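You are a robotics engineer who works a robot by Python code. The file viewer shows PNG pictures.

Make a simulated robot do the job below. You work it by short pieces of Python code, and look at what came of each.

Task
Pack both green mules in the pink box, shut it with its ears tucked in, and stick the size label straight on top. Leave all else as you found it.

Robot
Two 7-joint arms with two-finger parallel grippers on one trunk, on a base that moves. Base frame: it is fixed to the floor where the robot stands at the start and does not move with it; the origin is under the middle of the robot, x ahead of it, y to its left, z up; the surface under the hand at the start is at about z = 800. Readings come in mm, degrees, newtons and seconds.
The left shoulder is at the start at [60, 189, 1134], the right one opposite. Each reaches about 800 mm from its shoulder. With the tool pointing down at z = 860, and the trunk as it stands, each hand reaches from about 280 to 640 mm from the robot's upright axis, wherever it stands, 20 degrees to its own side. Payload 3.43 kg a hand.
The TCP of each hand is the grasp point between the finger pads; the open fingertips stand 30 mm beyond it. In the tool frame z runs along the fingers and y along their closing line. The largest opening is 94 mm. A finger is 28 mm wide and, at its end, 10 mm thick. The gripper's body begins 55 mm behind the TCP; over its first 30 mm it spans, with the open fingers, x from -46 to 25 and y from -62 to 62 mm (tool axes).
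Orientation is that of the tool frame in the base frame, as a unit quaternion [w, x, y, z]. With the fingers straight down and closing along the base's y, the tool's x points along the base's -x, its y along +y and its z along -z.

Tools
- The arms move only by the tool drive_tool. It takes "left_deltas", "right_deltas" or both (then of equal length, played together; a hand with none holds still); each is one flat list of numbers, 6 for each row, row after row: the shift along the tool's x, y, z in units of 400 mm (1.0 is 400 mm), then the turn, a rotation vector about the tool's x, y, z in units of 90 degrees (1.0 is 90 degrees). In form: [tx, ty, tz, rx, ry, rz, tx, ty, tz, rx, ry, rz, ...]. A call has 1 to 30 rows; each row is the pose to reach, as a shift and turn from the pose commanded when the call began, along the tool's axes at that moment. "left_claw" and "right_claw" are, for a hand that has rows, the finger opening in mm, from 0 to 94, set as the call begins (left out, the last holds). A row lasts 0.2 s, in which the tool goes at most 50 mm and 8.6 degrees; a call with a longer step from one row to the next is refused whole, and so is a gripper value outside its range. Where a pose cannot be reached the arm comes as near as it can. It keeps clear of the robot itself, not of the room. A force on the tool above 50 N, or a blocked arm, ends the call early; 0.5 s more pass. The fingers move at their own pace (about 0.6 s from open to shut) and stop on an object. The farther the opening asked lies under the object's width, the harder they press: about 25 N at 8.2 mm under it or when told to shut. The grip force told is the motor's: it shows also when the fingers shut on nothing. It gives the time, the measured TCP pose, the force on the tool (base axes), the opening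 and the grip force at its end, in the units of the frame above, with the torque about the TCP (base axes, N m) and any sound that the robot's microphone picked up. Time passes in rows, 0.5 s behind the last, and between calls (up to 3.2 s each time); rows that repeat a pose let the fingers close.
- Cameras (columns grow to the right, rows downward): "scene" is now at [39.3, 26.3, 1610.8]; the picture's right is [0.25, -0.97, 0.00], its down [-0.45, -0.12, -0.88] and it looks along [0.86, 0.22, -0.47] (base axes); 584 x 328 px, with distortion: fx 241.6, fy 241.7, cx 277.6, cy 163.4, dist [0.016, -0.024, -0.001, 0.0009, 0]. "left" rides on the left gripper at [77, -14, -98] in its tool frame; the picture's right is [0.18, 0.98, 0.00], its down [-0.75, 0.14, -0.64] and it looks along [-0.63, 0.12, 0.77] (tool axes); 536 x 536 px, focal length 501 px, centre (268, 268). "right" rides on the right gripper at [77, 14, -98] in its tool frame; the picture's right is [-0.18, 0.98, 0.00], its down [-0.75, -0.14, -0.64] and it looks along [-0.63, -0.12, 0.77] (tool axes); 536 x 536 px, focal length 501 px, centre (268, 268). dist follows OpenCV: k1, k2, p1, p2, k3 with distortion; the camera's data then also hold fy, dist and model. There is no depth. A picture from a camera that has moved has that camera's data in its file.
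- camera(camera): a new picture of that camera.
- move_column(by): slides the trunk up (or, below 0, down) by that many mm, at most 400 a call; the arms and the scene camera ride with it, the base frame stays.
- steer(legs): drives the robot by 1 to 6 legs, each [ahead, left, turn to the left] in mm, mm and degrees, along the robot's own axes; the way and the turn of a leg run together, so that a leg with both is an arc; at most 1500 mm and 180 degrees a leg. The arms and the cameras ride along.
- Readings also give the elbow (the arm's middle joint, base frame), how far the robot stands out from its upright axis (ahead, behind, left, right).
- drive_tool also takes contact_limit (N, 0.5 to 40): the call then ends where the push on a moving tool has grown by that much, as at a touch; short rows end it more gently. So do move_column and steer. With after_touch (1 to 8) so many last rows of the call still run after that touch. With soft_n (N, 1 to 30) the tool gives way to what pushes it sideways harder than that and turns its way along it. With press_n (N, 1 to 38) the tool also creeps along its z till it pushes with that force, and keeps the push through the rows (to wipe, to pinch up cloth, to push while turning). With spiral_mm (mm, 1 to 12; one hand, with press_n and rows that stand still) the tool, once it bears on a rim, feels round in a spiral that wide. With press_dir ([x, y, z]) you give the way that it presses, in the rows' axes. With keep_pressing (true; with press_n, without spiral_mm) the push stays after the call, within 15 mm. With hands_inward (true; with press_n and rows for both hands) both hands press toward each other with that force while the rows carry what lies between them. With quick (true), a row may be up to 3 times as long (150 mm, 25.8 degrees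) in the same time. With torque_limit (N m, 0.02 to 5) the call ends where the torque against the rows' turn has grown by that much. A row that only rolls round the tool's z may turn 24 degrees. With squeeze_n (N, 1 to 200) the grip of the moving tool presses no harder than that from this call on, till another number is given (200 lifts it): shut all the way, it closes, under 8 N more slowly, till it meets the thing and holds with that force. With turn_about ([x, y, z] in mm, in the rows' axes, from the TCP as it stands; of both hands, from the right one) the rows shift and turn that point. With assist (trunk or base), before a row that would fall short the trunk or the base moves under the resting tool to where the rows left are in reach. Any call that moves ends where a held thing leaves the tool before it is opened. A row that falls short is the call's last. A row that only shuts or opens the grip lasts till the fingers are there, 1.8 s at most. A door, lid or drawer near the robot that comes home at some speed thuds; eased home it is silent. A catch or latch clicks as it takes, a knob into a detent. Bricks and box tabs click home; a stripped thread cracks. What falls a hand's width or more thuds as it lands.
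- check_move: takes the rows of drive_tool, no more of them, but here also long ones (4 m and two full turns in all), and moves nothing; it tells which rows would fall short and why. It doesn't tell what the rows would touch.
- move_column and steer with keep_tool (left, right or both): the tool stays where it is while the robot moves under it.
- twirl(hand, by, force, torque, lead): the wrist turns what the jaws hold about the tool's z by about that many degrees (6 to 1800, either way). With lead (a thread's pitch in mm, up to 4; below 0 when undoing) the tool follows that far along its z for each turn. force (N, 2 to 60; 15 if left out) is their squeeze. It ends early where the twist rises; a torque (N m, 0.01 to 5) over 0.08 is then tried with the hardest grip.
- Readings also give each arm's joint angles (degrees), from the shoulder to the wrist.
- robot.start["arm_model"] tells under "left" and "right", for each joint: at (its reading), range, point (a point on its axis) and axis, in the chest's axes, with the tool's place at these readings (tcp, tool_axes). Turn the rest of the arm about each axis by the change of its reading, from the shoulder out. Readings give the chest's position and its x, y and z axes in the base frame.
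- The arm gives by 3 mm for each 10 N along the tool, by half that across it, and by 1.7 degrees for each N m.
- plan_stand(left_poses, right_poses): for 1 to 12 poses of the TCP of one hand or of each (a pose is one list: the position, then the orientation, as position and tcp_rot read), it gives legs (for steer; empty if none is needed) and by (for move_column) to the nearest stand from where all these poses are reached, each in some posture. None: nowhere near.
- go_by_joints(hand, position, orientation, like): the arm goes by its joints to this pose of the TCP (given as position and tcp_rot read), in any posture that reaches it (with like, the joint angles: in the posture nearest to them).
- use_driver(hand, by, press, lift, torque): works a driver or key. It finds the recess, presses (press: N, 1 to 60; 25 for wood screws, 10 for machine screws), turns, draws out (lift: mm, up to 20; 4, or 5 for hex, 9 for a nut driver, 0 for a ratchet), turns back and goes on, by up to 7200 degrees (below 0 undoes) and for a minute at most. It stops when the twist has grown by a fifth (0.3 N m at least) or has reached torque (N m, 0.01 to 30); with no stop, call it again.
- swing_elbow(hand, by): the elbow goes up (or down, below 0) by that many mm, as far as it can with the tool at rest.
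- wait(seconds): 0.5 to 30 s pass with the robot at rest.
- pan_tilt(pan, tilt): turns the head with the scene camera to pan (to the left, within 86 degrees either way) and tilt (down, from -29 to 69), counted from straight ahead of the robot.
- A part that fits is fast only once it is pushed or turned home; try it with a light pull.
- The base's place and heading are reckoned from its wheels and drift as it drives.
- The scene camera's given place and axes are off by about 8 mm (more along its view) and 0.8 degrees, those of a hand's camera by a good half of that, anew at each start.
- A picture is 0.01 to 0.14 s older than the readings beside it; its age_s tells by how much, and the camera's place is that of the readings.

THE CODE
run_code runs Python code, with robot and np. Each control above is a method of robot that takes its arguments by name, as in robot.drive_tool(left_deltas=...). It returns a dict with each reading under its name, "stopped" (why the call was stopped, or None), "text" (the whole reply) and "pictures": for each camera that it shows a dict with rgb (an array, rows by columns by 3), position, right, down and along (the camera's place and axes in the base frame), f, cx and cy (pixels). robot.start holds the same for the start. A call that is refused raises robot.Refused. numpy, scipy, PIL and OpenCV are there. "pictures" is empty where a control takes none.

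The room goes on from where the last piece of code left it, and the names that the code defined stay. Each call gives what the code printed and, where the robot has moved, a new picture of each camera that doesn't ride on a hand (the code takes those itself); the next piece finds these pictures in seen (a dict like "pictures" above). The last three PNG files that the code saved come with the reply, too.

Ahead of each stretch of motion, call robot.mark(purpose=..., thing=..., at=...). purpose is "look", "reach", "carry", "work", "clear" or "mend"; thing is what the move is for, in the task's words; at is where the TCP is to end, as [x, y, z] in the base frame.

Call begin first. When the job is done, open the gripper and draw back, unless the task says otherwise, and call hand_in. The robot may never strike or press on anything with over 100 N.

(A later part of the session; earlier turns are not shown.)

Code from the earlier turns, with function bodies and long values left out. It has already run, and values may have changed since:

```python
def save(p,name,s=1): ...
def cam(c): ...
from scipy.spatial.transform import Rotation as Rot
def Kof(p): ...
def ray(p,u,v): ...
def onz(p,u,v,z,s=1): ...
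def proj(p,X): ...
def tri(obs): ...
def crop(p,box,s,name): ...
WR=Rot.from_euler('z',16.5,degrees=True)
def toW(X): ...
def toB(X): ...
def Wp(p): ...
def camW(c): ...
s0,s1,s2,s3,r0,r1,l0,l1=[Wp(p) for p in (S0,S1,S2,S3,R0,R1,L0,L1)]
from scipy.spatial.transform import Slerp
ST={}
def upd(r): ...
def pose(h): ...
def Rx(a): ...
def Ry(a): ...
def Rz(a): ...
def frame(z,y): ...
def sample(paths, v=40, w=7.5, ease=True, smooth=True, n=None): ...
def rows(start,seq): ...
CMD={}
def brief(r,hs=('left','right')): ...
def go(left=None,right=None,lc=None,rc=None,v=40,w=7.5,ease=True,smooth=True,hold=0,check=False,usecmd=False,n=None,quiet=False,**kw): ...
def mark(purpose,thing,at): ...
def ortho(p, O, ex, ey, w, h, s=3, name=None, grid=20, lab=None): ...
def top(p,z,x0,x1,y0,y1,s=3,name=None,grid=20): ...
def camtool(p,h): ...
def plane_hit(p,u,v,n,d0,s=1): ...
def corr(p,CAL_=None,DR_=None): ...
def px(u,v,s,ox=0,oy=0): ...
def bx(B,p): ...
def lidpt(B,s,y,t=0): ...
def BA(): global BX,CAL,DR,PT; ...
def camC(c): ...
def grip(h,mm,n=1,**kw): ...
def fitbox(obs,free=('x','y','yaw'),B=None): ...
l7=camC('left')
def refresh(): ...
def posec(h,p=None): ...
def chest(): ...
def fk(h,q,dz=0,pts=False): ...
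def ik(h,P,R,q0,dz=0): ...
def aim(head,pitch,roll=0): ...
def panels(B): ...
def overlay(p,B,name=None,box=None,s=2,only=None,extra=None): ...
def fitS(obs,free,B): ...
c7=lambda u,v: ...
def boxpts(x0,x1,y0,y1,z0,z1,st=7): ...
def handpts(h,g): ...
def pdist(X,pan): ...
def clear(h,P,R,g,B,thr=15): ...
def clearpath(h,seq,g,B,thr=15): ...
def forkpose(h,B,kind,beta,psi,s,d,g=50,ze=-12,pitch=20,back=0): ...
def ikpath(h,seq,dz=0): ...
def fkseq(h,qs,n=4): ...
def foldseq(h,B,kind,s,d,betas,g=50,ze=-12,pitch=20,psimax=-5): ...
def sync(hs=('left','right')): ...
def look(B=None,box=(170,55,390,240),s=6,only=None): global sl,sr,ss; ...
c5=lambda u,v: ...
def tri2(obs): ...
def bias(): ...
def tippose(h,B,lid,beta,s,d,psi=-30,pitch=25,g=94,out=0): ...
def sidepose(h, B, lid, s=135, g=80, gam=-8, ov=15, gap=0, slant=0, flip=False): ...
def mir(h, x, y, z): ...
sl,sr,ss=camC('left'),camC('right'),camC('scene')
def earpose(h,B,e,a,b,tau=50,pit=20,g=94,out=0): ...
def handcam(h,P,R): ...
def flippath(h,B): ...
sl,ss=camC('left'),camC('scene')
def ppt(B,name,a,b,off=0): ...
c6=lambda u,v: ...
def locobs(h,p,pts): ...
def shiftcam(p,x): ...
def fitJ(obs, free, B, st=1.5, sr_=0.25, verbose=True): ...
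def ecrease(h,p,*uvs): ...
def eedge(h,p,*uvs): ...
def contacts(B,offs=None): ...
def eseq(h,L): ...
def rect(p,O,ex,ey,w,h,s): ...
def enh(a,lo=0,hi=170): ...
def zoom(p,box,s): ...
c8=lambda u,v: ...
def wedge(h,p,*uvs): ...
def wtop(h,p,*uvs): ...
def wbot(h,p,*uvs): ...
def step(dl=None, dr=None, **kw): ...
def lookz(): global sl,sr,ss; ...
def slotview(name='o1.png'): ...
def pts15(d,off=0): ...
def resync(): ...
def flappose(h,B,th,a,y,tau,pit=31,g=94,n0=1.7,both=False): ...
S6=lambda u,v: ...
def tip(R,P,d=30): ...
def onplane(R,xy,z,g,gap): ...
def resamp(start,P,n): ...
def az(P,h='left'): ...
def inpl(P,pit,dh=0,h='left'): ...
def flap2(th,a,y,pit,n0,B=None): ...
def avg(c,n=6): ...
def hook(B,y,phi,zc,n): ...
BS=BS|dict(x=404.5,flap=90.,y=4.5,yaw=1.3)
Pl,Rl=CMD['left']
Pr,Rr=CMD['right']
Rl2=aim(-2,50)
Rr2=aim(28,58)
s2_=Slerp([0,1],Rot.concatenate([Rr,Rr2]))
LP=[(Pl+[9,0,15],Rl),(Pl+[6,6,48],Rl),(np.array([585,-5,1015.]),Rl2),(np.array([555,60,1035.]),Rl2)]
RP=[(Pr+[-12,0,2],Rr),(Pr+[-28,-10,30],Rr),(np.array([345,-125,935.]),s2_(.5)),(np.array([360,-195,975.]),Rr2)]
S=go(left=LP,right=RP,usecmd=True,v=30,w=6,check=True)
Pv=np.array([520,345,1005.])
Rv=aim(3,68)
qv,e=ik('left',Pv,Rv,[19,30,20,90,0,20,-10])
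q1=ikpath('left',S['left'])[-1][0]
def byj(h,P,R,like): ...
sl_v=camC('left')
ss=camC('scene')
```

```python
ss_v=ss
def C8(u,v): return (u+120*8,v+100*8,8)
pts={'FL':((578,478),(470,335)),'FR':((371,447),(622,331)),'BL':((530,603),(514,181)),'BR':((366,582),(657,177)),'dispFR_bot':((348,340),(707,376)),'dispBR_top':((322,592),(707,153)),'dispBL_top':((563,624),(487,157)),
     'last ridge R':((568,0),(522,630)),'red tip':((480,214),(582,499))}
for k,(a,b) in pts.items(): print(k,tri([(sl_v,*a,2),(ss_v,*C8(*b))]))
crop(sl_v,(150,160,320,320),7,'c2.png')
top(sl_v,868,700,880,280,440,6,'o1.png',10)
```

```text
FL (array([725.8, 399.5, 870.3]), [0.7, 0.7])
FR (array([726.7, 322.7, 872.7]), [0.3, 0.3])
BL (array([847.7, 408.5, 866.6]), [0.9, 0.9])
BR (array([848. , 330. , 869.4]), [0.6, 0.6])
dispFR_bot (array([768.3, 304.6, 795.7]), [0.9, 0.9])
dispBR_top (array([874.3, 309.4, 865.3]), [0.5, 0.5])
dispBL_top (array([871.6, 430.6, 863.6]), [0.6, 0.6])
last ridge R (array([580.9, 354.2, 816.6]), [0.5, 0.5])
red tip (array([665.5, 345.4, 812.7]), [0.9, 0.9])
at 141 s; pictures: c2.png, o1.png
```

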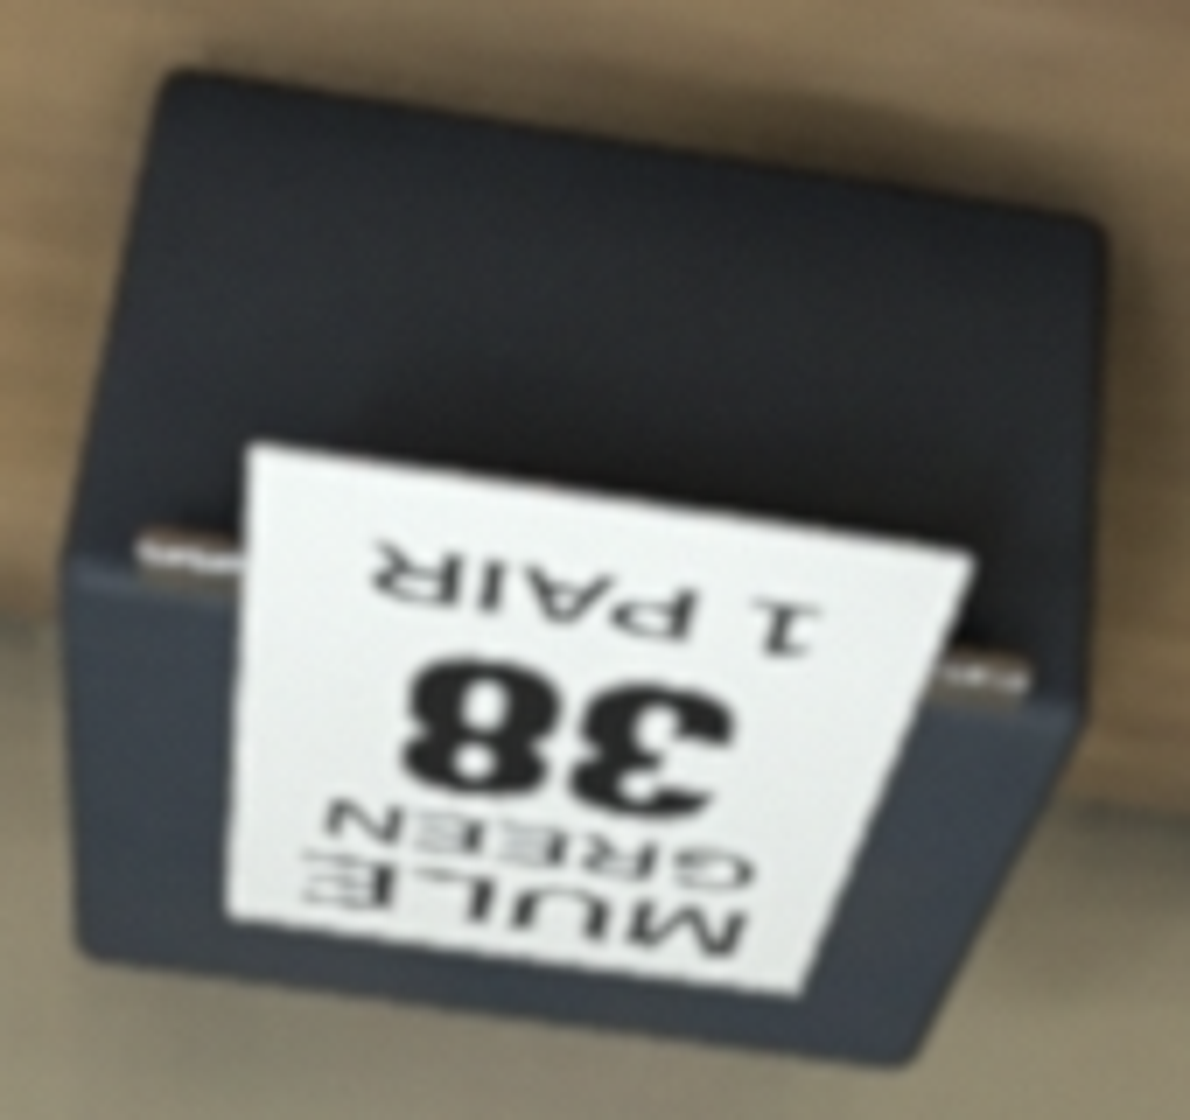

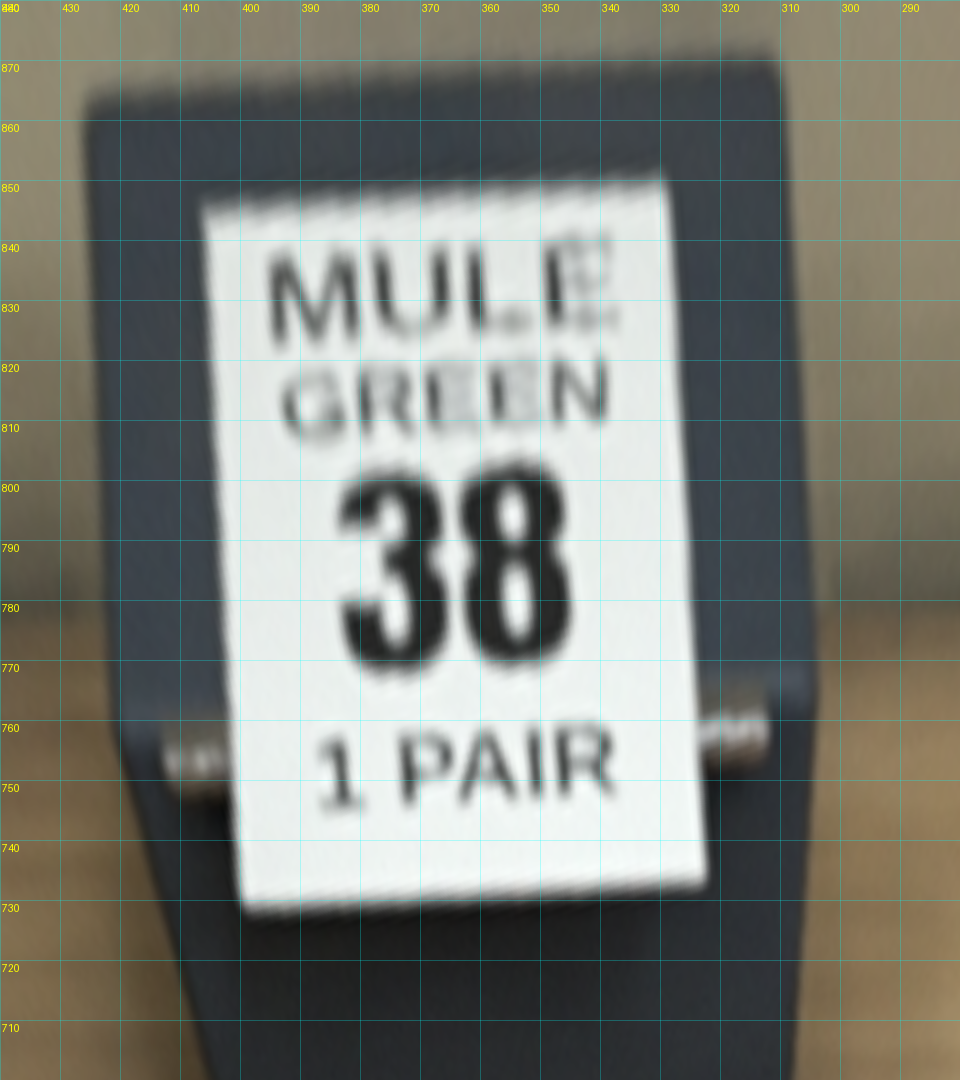

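```python
Rg=aim(-15.8,90); Pg=np.array([552,374,925.])
S=go(left=[(Pg,Rg)],usecmd=True,v=25,w=6,check=True)
mark('mend','red-toed last pushed by the box',Pg)
r=go(left=[(Pg,Rg)],usecmd=True,v=25,w=6)
sl_h=camC('left'); save(sl_h,'left.png',2)
top(sl_h,822,470,700,280,480,5,'o1.png',10)
```

```text
7 rows; every row is in reach
t 142.8 stopped: None
left p [551.7 374.5 923.3] z [-0.  0. -1.] y [0.27 0.96 0.  ] F [ 0.1 -0.7  0.5] T [-0.02  0.02  0.02] open 94.2 grip 0.0 q [20.6, 62.9, -7.7, 73.9, -0.1, 50.8, -36.0]
  >> left joints allow a turn about the tool's z of: [130.0, -200.0]
at 143 s; pictures: scene, left.png, o1.png
```

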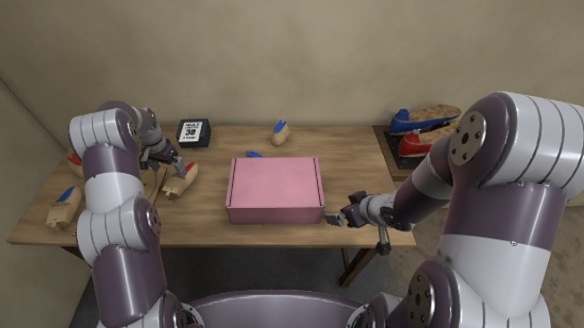

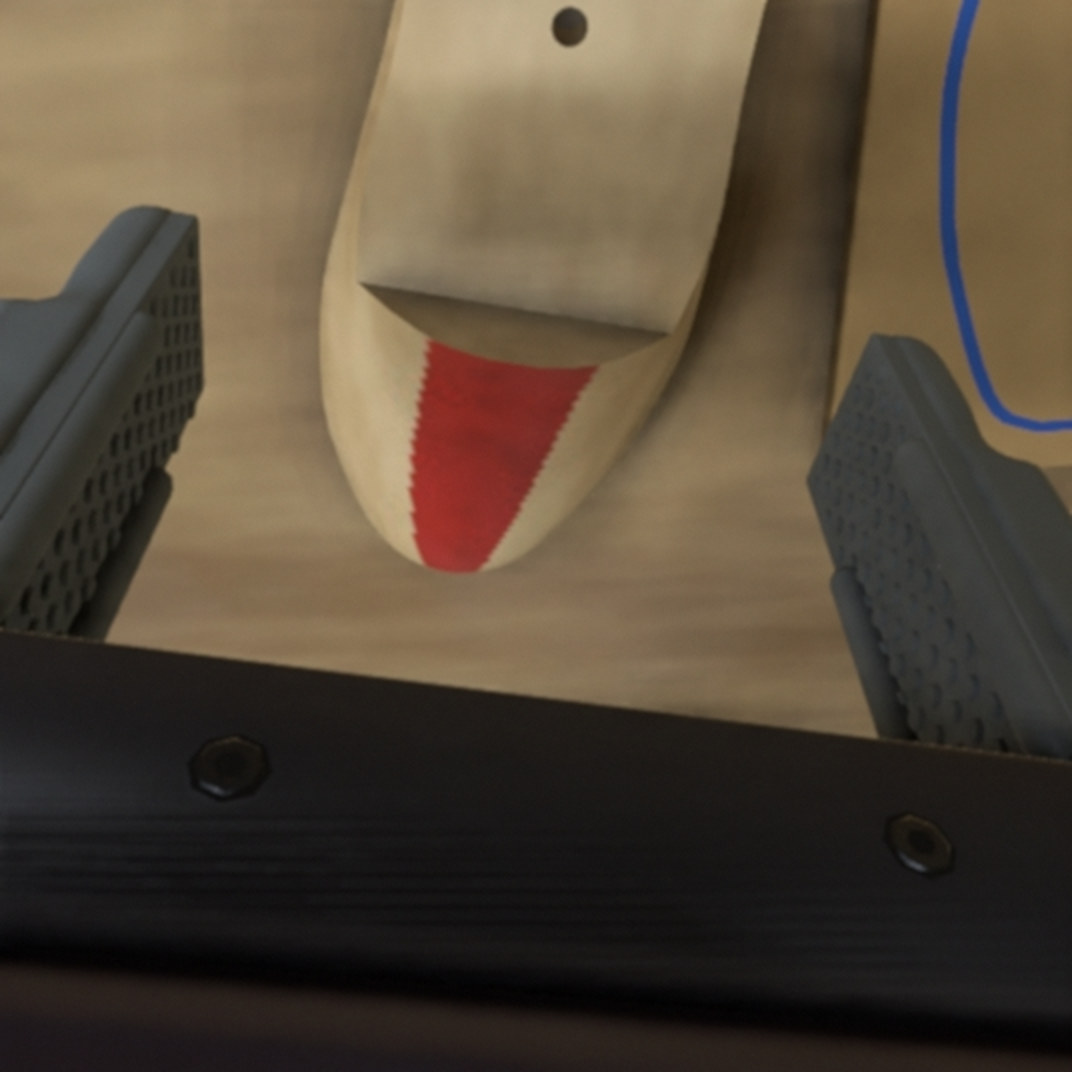

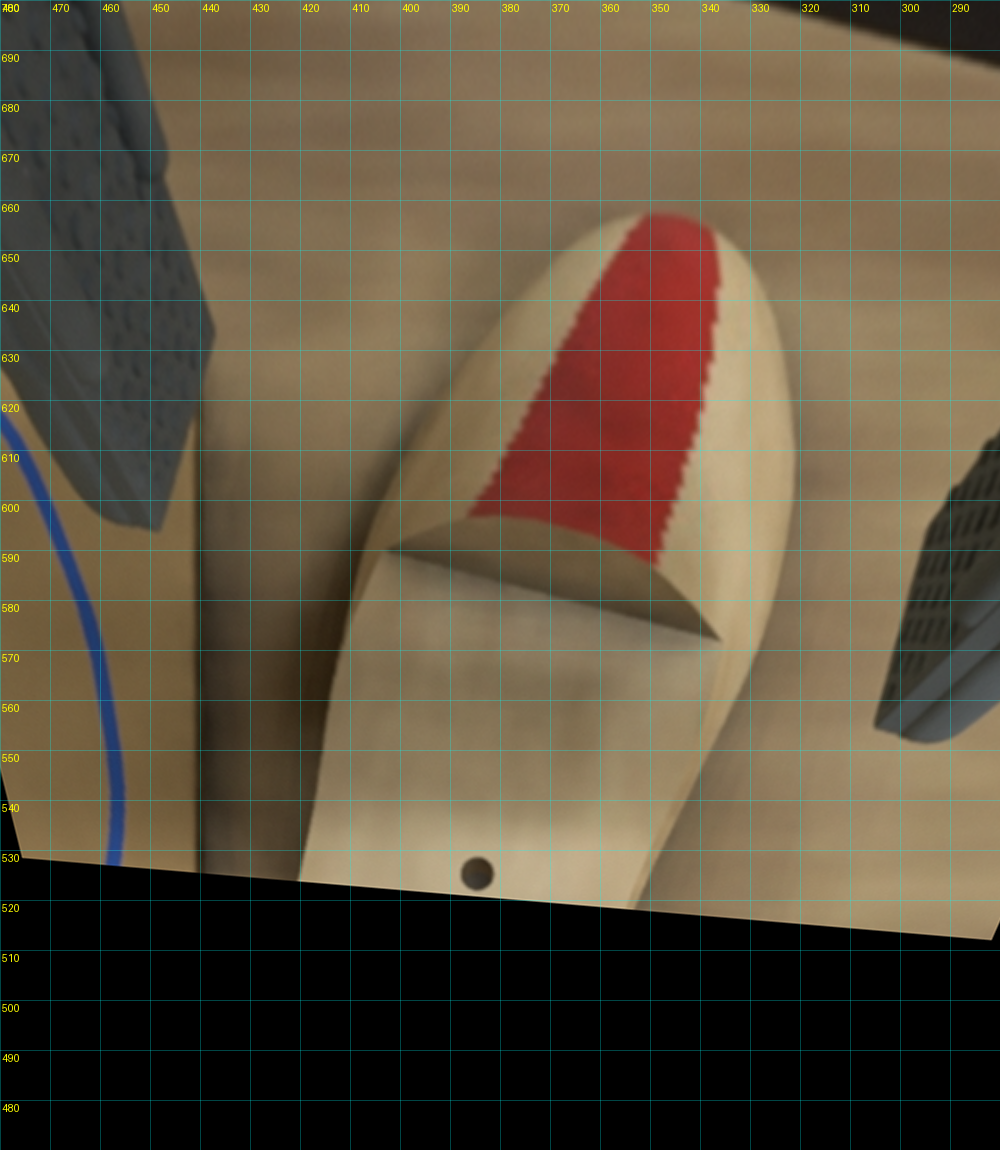

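```python
print('ridge L',tri([(sl_h,668,335,2),(sl_v,735,96,2)]))
print('red R',tri([(sl_h,429,341,2),(sl_v,567,54,2)]),'red L',tri([(sl_h,599,366,2),(sl_v,682,113,2)]))
print('tip',tri([(sl_h,452,572,2),(sl_v,480,214,2)]))
u=np.array([np.cos(np.radians(-15.8)),np.sin(np.radians(-15.8))]); n=np.array([-u[1],u[0]]); O=np.array([572.3,370.2])
for z in (810,820,830):
    L=[onz(sl_h,*q,z,2)[:2]-O for q in ((768,0),(745,100),(725,200),(703,290),(688,340),(660,400))]
    Rr_=[onz(sl_h,*q,z,2)[:2]-O for q in ((394,0),(372,100),(345,200),(322,290),(319,340),(324,400))]
    print(z,'L',[(round(a@u),round(a@n)) for a in L]); print(z,'R',[(round(a@u),round(a@n)) for a in Rr_])
print(sl_h['position'],(sl_h['position'][:2]-O)@n)
top(l7,820,470,700,280,480,5,'o1.png',10)
```

```text
ridge L (array([582.9, 401.6, 834.8]), [0.4, 0.4])
red R (array([571.9, 353.8, 850.6]), [0.1, 0.1]) red L (array([581.2, 386.4, 848.8]), [0.2, 0.2])
tip (array([657.1, 344.4, 821. ]), [0.6, 0.6])
810 L [(-58, 38), (-40, 40), (-19, 42), (2, 44), (15, 44), (32, 42)]
810 R [(-45, -32), (-26, -35), (-4, -39), (19, -42), (32, -42), (48, -40)]
820 L [(-60, 36), (-42, 37), (-23, 40), (-3, 41), (10, 41), (27, 39)]
820 R [(-47, -31), (-29, -34), (-8, -38), (13, -41), (26, -41), (42, -39)]
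830 L [(-62, 34), (-45, 35), (-26, 37), (-7, 39), (5, 39), (21, 37)]
830 R [(-49, -30), (-32, -33), (-12, -36), (8, -40), (20, -40), (35, -38)]
[ 479.43  382.73 1024.28] -13.228474012037623
at 143 s; pictures: o1.png
```

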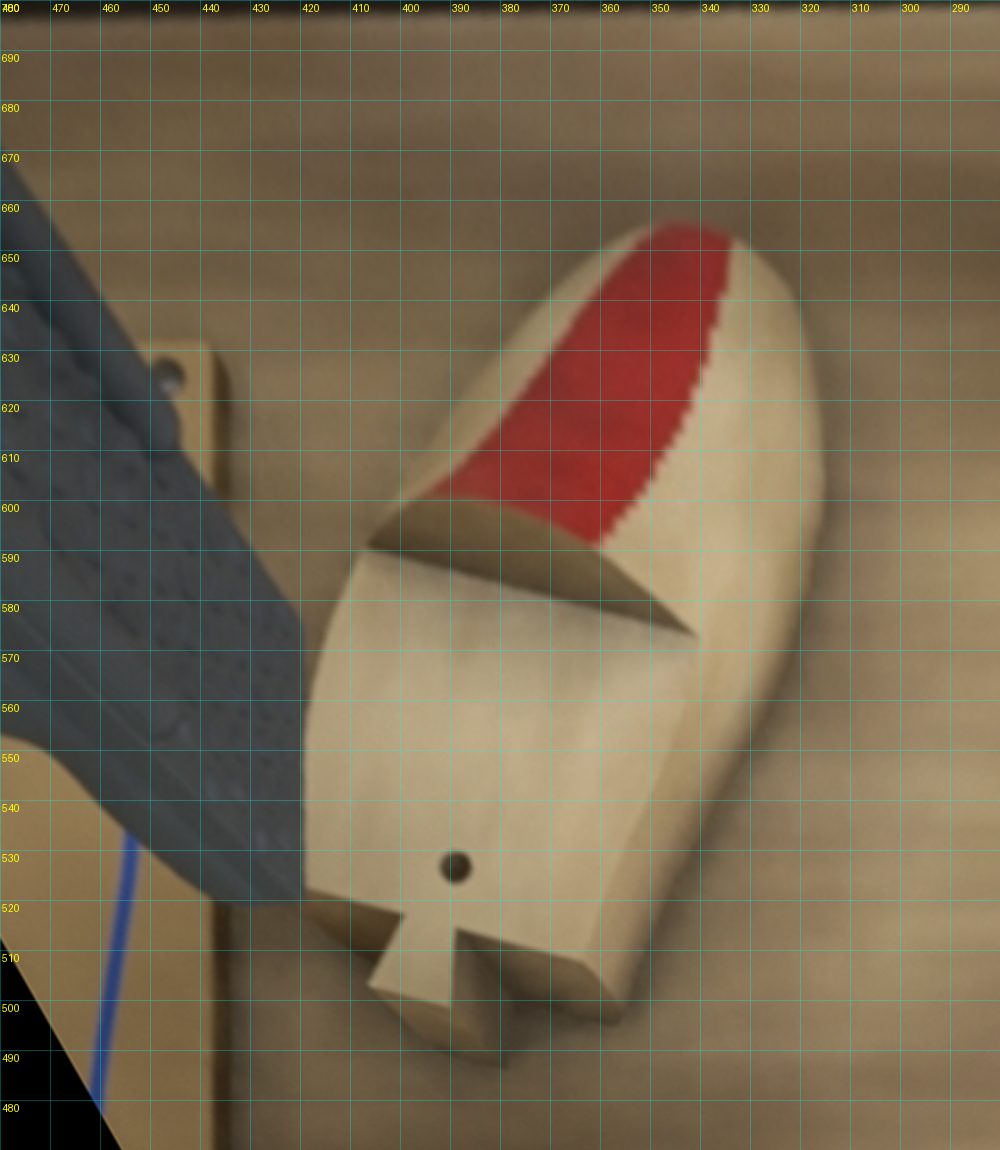

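```python
b=posec('left')[0]-CMD['left'][0]; print('bias',b)
Pk=np.array([570.5,371.5,839.]); Pt=np.array([577.8,276.3,839.]); Rt=aim(53.3,90)
LP=[(Pk+[-3,1,45],Rg),(Pk,Rg)]
S=go(left=LP+[(Pk+[0,0,22],Rg),(Pt+[0,0,22],Rt),(Pt,Rt)],usecmd=True,v=25,w=6,check=True); print(clearpath('left',S['left'],94,BS,25))
mark('mend','red-toed last pushed by the box',Pk)
r=go(left=LP,usecmd=True,v=18,w=6)
sl=camC('left'); save(sl,'left.png',2)
```

```text
bias [1.55 2.26 0.8 ]
19 rows; every row is in reach
{'f+/table': (8.4, 18), 'f-/table': (8.4, 18), 'cam/outl': (16.4, 18), 'cam/inl': (23.7, 18), 'cam/topl': (16.4, 18)}
t 144.5 stopped: None
left p [571.  371.9 840.3] z [-0.  0. -1.] y [0.27 0.96 0.  ] F [ 0.2 -0.4 -1.1] T [-0.01 -0.01  0.  ] open 94.2 grip 0.1 q [19.5, 76.4, -6.4, 61.7, -0.1, 48.2, -34.9]
  >> left joints allow a turn about the tool's z of: [130.0, -200.0]
at 144 s; pictures: scene, left.png
```

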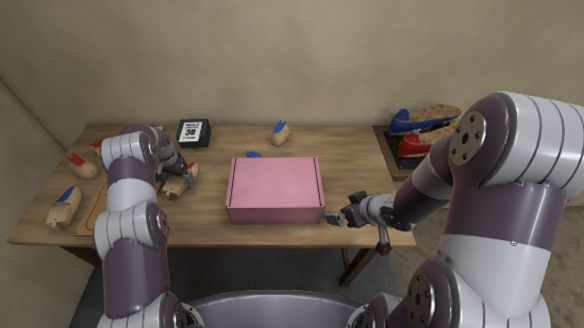

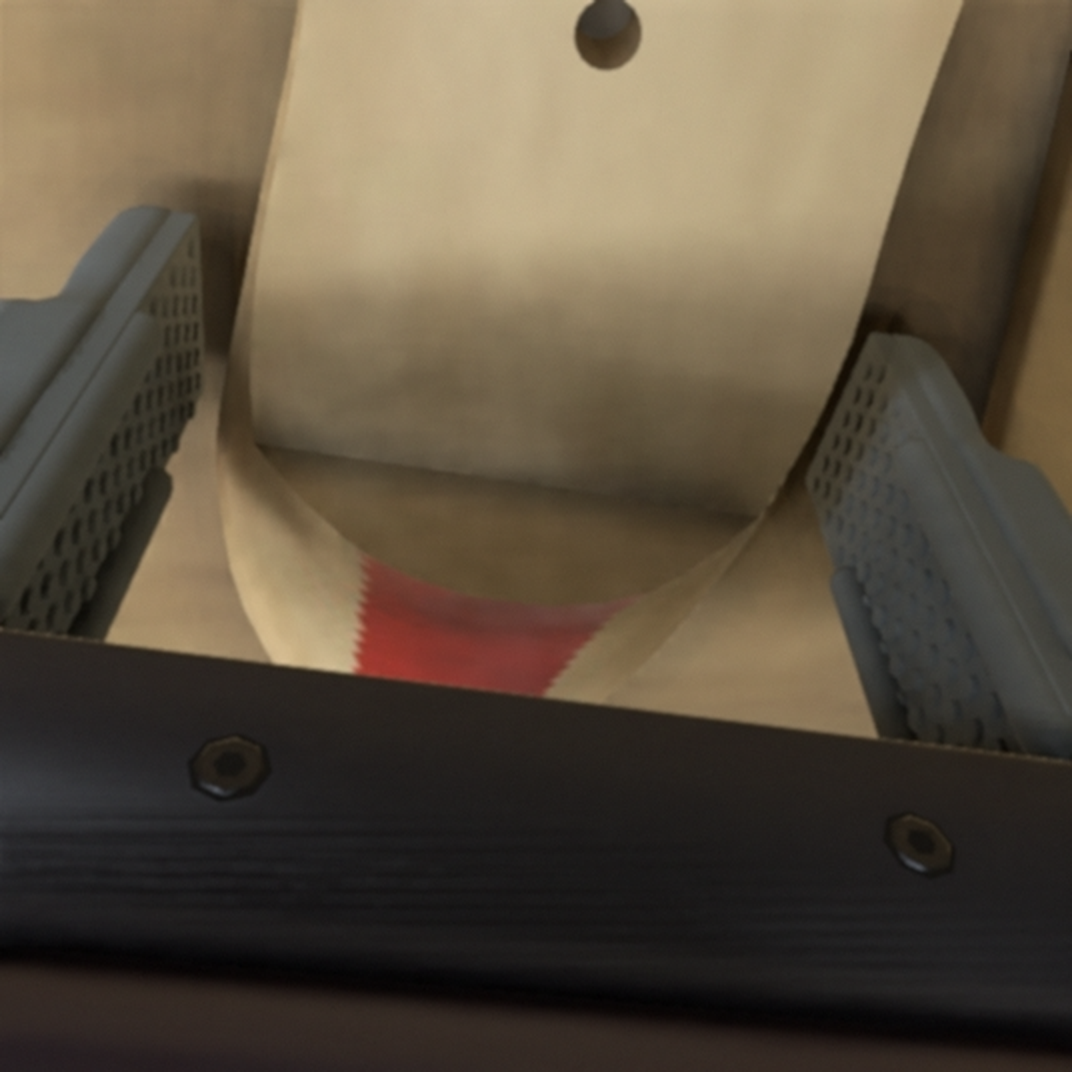

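```python
r=grip('left',70,1,squeeze_n=200)
if 74<ST['left_opening']<90:
    mark('mend','red-toed last pushed by the box',Pt)
    s3_=Slerp([0,1],Rot.concatenate([Rg,Rt]))
    r=go(left=[(Pk+[0,-3,16],Rg),((Pk+Pt)/2+[0,0,20],s3_(.5)),(Pt+[0,2,15],Rt),(Pt+[0,0,4],Rt)],usecmd=True,v=20,w=7)
    sl=camC('left'); save(sl,'left.png',2)
```

```text
t 145.1 stopped: None
left p [570.8 371.5 840.2] z [-0. -0. -1.] y [ 0.27  0.96 -0.  ] F [0.3 0.2 0.3] T [-0.12  0.05 -0.03] open 83.2 grip 25.4 q [19.6, 76.5, -6.5, 61.5, 0.2, 48.5, -35.4]
  >> left joints allow a turn about the tool's z of: [130.0, -200.0]
t 148.1 stopped: None
left p [578.4 277.7 841.5] z [ 0.  0. -1.] y [-0.8  0.6 -0. ] F [-0.8  0.1 -2.8] T [-0.05 -0.    0.03] open 83.2 grip 25.3 q [9.4, 70.9, -2.6, 67.7, -0.1, 43.9, 44.1]
  >> left joints allow a turn about the tool's z of: [210.0, -120.0]
at 148 s; pictures: scene, left.png
```

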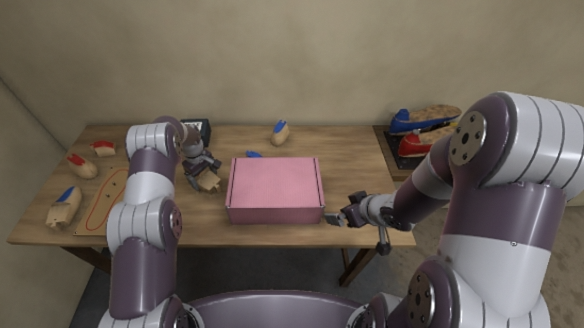

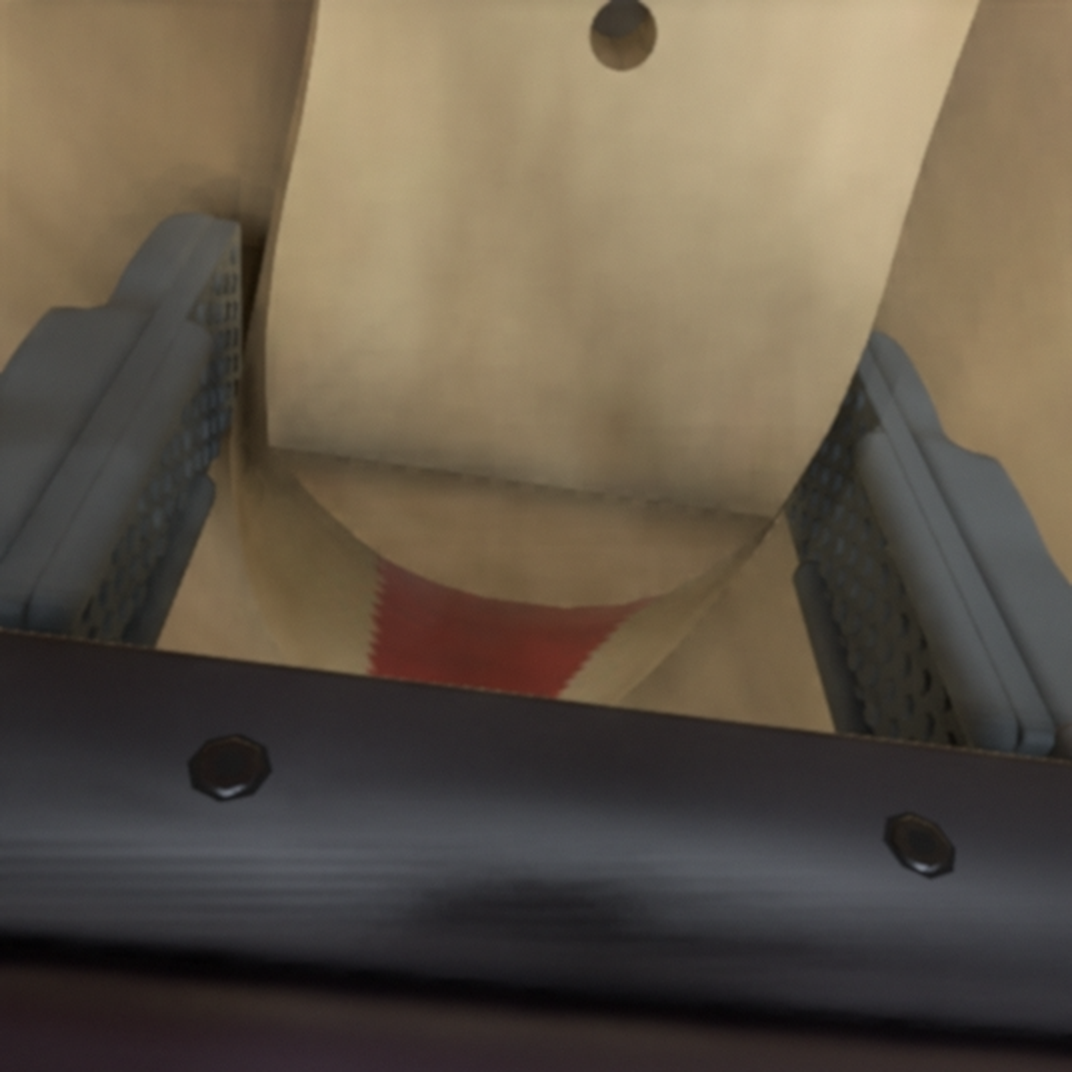

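```python
r=go(left=[(Pt+[0,0,0.3],Rt)],usecmd=True,v=3)
mark('clear','red-toed last pushed by the box',Pt+[10,20,115])
r=grip('left',94,1)
r=go(left=[(Pt+[0,0,50],Rt),(Pt+[0,25,115],aim(45,84))],usecmd=True,v=28,w=6)
sl=camC('left'); ss=camC('scene'); save(sl,'left.png',2)
top(sl,830,480,700,180,400,4,'o1.png',20); top(s0,830,480,700,180,400,4,'o2.png',20)
```

```text
t 149.1 stopped: None
left p [579.  277.2 840.2] z [ 0.  0. -1.] y [-0.8  0.6 -0. ] F [-0.8 -0.1 -2.8] T [-0.   -0.01  0.02] open 83.2 grip 25.1 q [9.4, 71.2, -2.5, 67.4, -0.1, 43.6, 44.1]
  >> left joints allow a turn about the tool's z of: [210.0, -120.0]
t 149.7 stopped: None
left p [579.1 277.2 840.4] z [ 0.  0. -1.] y [-0.8  0.6 -0. ] F [ 0.8  0.4 -0.3] T [0.02 0.   0.04] open 94.0 grip 0.1 q [9.4, 71.4, -2.6, 67.2, -0.1, 43.8, 44.0]
  >> left joints allow a turn about the tool's z of: [210.0, -120.0]
t 151.4 stopped: None
left p [577.1 300.8 955.8] z [ 0.07  0.07 -1.  ] y [-0.71  0.71 -0.  ] F [0.1 0.3 0.4] T [-0.04  0.02 -0.01] open 94.0 grip 0.2 q [10.8, 55.3, -3.5, 76.7, -4.4, 46.7, 37.2]
  >> left joints allow a turn about the tool's z of: [210.0, -130.0]
at 151 s; pictures: scene, left.png, o1.png, o2.png
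```

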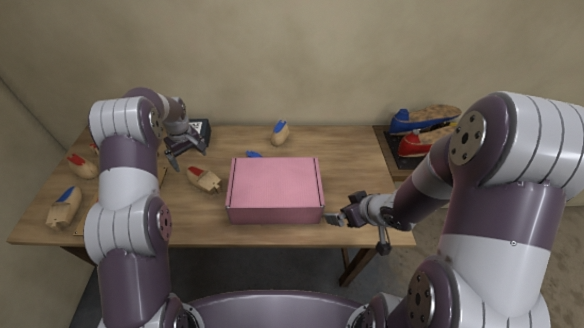

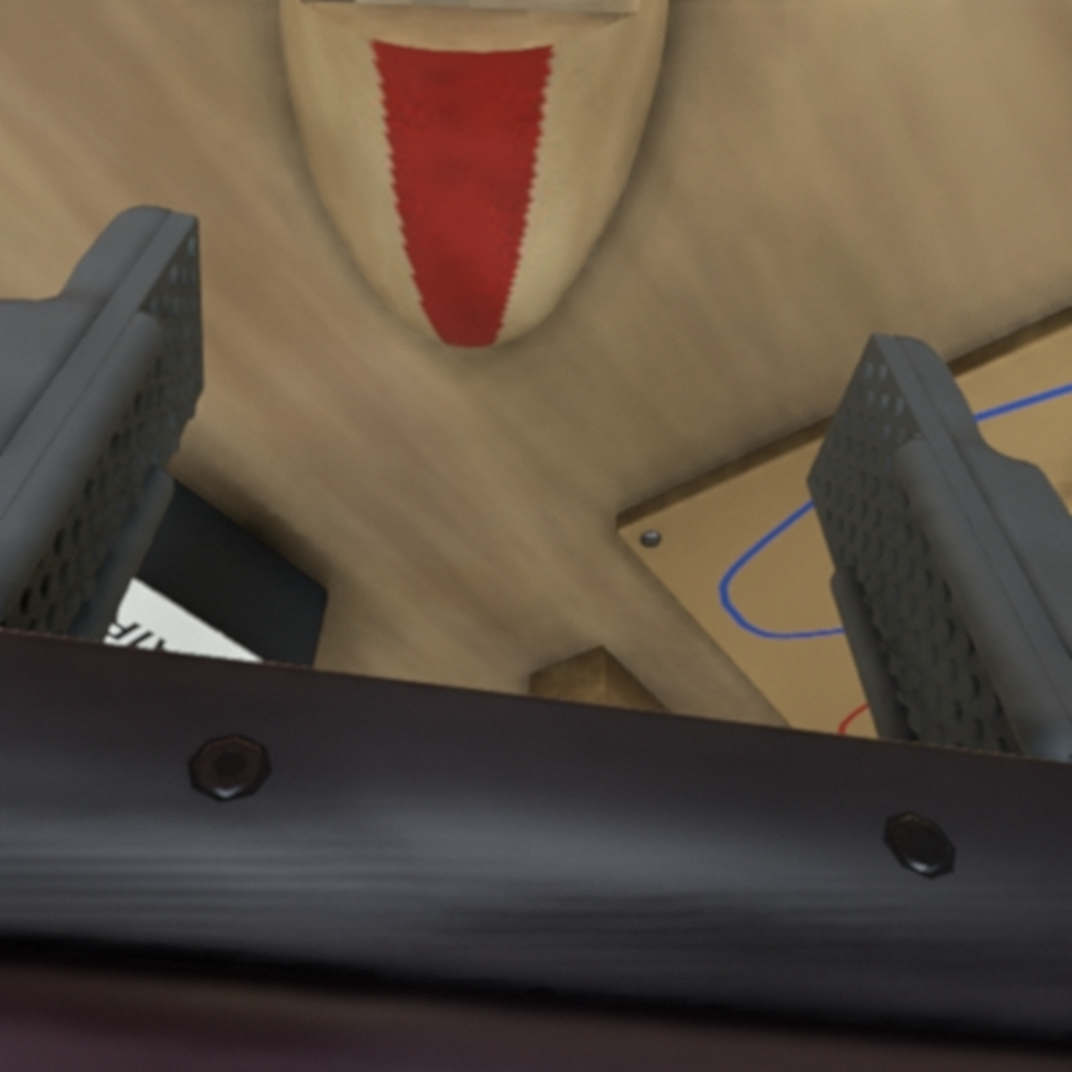

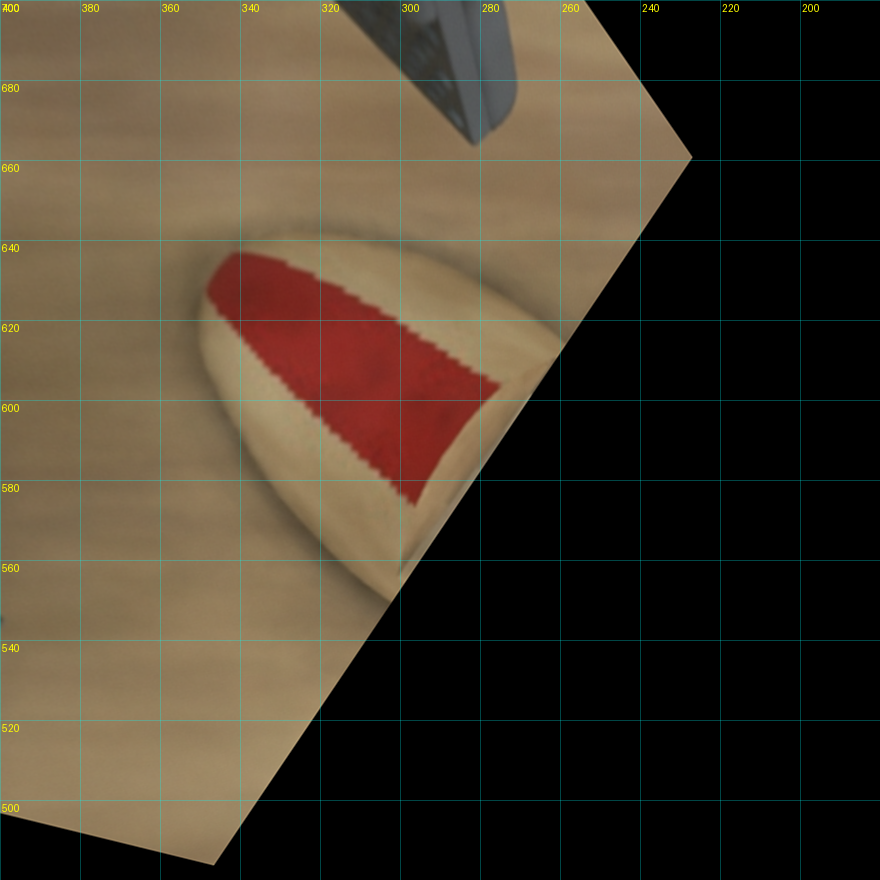

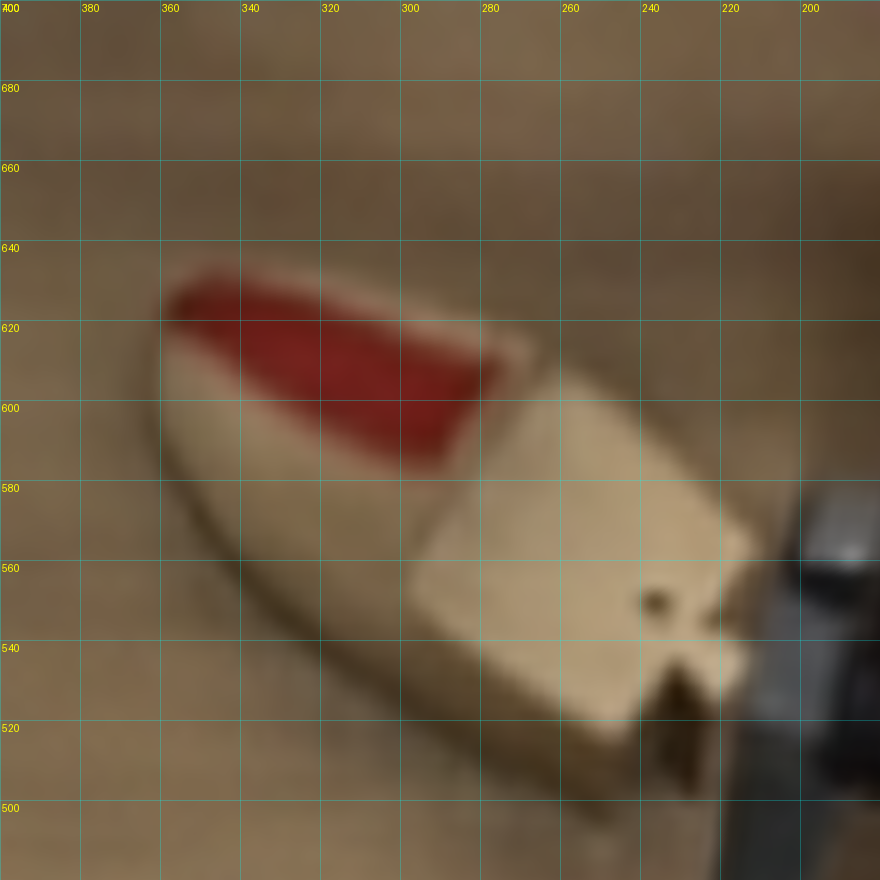

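```python
sl_l=sl
print('FR',tri([(sl_l,133,578,2),(sl_v,371,447,2),(ss_v,*C8(622,331))]))
# obstacle point clouds: last, dispenser
u=np.array([np.cos(np.radians(53.3)),np.sin(np.radians(53.3))]); n=np.array([-u[1],u[0]]); O=np.array([580.5,278.])
LAST=np.array([[*(O+s*u+t*w*n),z*(1 if abs(t)<.6 else 0)+(1-(abs(t)<.6))*(z-14)] for s,w,z in [(-80,30,845),(-60,34,843),(-40,37,838),(-20,40,835),(0,42,853),(20,42,848),(40,38,843),(60,31,837),(75,22,832),(88,8,824)] for t in np.linspace(-1,1,9)])
G=Rz(3.2); DO=np.array([729,361,0.])
DISP=np.array([DO+G.apply([a,b,0])+[0,0,z] for a,z in [(22,869),(22,864),(30,869),(30,850),(30,830),(30,810),(80,869),(140,869)] for b in np.linspace(-60,60,25)])
from scipy.spatial import cKDTree
def obst(h,P,R,g):
    out={}
    for k,pts in handpts(h,g).items():
        X=R.apply(pts)+P
        for nm,C in (('last',LAST),('disp',DISP)):
            out[k+'/'+nm]=round(float(cKDTree(C).query(X)[0].min()),1)
    return {k:v for k,v in out.items() if v<40}|clear(h,P,R,g,BS,30)
Rq=aim(3.2,22,90)
def attip(T,R): return np.array(T,float)-R.apply([0,0,30])
Pq=attip((690,359,925),Rq); qn=ST['left_joint angles']
qq,e=ik('left',Pq,Rq,[20,60,20,70,-30,-35,-70]); print(Pq,qq,e)
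for p,R in fkseq('left',[qn,qq],8): print(p.round(0),R.as_matrix()[:,2].round(2),obst('left',p,R,94))
for T in ((715,360,882),(745,362,870)):
    P=attip(T,Rq); print(T,ik('left',P,Rq,qq),obst('left',P,Rq,26))
```

```text
FR (array([718.3, 323.3, 880.2]), [4.8, 2.2, 4.0])
[662.23 357.45 936.24] [ 21.  53.  24.  76. -24. -43. -79.] 0.0
[596. 319. 942.] [ 0.21  0.12 -0.97] {}
[615. 336. 932.] [ 0.34  0.15 -0.93] {}
[632. 349. 925.] [ 0.46  0.17 -0.87] {}
[646. 358. 921.] [ 0.58  0.17 -0.79] {'f-/last': 35.6}
[656. 364. 921.] [ 0.69  0.16 -0.7 ] {'f-/last': 34.5}
[663. 366. 924.] [ 0.79  0.14 -0.6 ] {}
[665. 365. 930.] [ 0.87  0.1  -0.49] {}
[664. 361. 938.] [ 0.93  0.06 -0.37] {}
(715, 360, 882) (array([ 20.,  64.,  21.,  66., -24., -41., -78.]), 0.0) {'body/last': 28.0}
(745, 362, 870) (array([ 19.,  72.,  15.,  57., -26., -35., -75.]), 0.0) {'f+/disp': 13.1, 'f-/disp': 12.4, 'body/last': 24.4}
at 151 s; pictures: none, as the robot has not moved
```

```python
mark('reach','size label',attip((745,362,870),Rq))
r=byj('left',Pq,Rq,qq)
sl_1=camC('left')
r=go(left=[(attip((713,360,884),Rq),Rq)],lc=30,usecmd=True,v=15)
sl_2=camC('left'); ss=camC('scene'); save(sl_1,'o1.png',2); save(sl_2,'left.png',2); print(posec('left')[0]-CMD['left'][0])
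```

```text
t 153.5 stopped: None
left p [662.4 357.4 936.3] z [ 0.92  0.05 -0.38] y [0.38 0.02 0.93] F [-0.1  0.6  0.5] T [-0.01  0.02 -0.03] open 94.0 grip 0.1 q [20.8, 51.7, 25.4, 76.1, -24.0, -42.8, -78.7]
t 154.8 stopped: None
left p [685.8 358.4 894.8] z [ 0.92  0.05 -0.38] y [0.38 0.02 0.93] F [-0.3  0.5  0.6] T [ 0.02 -0.04 -0.02] open 29.5 grip 0.1 q [19.9, 62.2, 22.7, 66.3, -24.0, -40.7, -77.9]
  >> left joints allow a turn about the tool's z of: [100.0, -250.0]
[ 2.58  0.68 -0.16]
at 155 s; pictures: scene, o1.png, left.png
```

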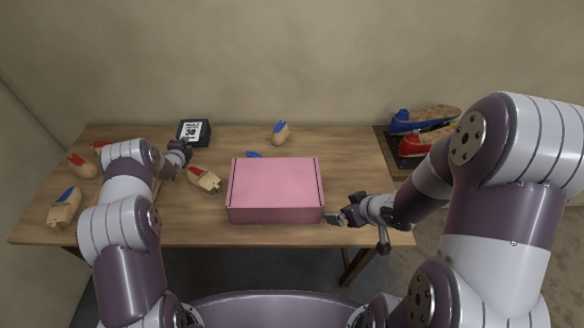

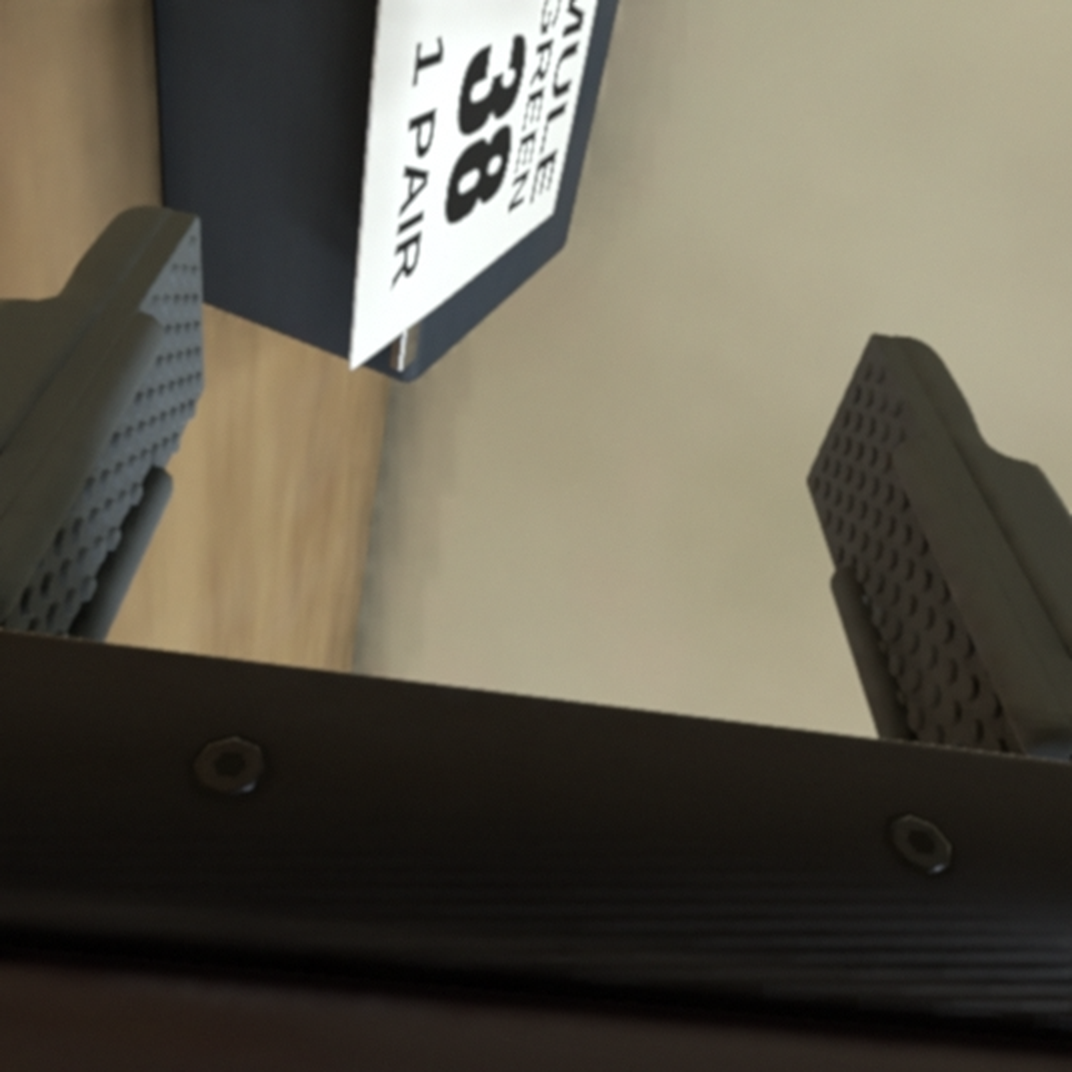

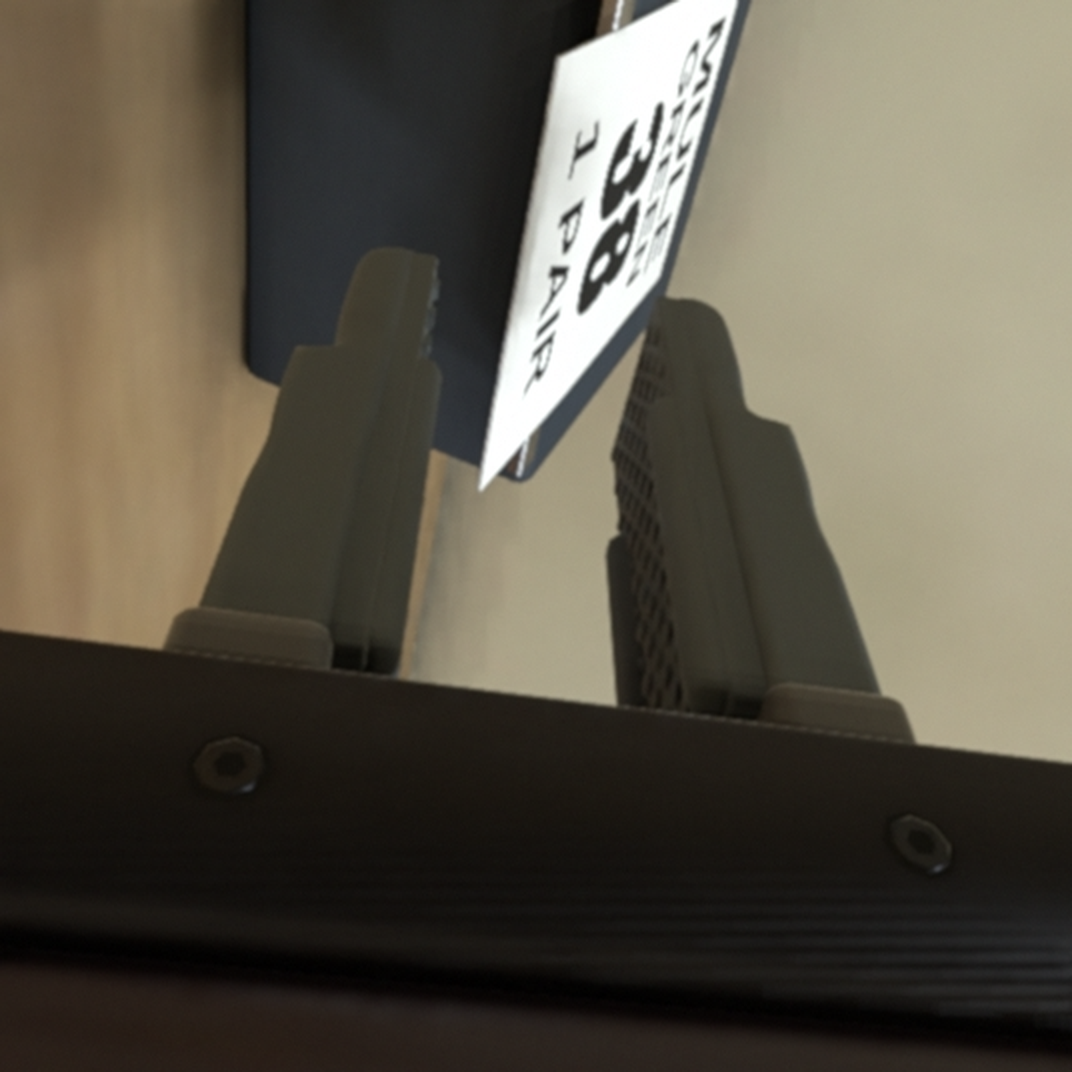

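```python
print('FR',tri([(sl_2,479,492,2),(sl_1,350,371,2),(sl_v,371,447,2)]))
print('FL',tri([(sl_2,556,56,2),(sl_v,578,478,2),(ss_v,*C8(470,335))]))
print('BR',tri([(sl_1,553,213,2),(sl_v,366,582,2),(ss_v,*C8(657,177))]))
V7=lambda u,v:(u+150*7,v+160*7,7)
print('bar R end',tri([(sl_1,398,371,2),(sl_2,519,474,2),(sl_v,*V7(137,552))]))
print('disp top FR',tri([(sl_1,410,381,2),(sl_2,522,482,2),(sl_v,*V7(64,575))]))
P,R=posec('left',sl_2['raw']); print(P,P+R.apply([0,0,30]))
for z in (867,870,873):
    a,b=onz(sl_2,479,492,z,2),onz(sl_2,556,56,z,2); print(z,a.round(1),b.round(1),np.linalg.norm(a-b).round(1),np.degrees(np.arctan2(a[0]-b[0],b[1]-a[1])).round(1))
# finger check: project model tips
for s in (-1,1): print([ (proj(sl_2,P+R.apply([14*i,s*14.75,30]))[0]*2).round() for i in (1,-1)])
top(sl_2,870,700,860,300,430,7,'o1.png',10)
```

```text
FR (array([731.9, 323.2, 872.5]), [1.4, 1.7, 3.0])
FL (array([723.8, 399. , 872.8]), [1.7, 1.6, 0.3])
BR (array([844.7, 329.7, 873.2]), [2.9, 2.5, 0.8])
bar R end (array([757.4, 312.9, 872.1]), [1.4, 1.6, 2.7])
disp top FR (array([767.5, 305.1, 870.8]), [1.7, 1.0, 2.7])
[687.81 359.13 895.07] [715.54 360.66 883.73]
867 [753.  309.5 867. ] [745.7 395.6 867. ] 86.5 4.8
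870 [743.6 316.1 870. ] [736.7 397.4 870. ] 81.6 4.8
873 [734.2 322.8 873. ] [727.8 399.2 873. ] 76.7 4.8
[array([449., 260.]), array([425., 430.])]
[array([659., 297.]), array([613., 459.])]
at 155 s; pictures: o1.png
```

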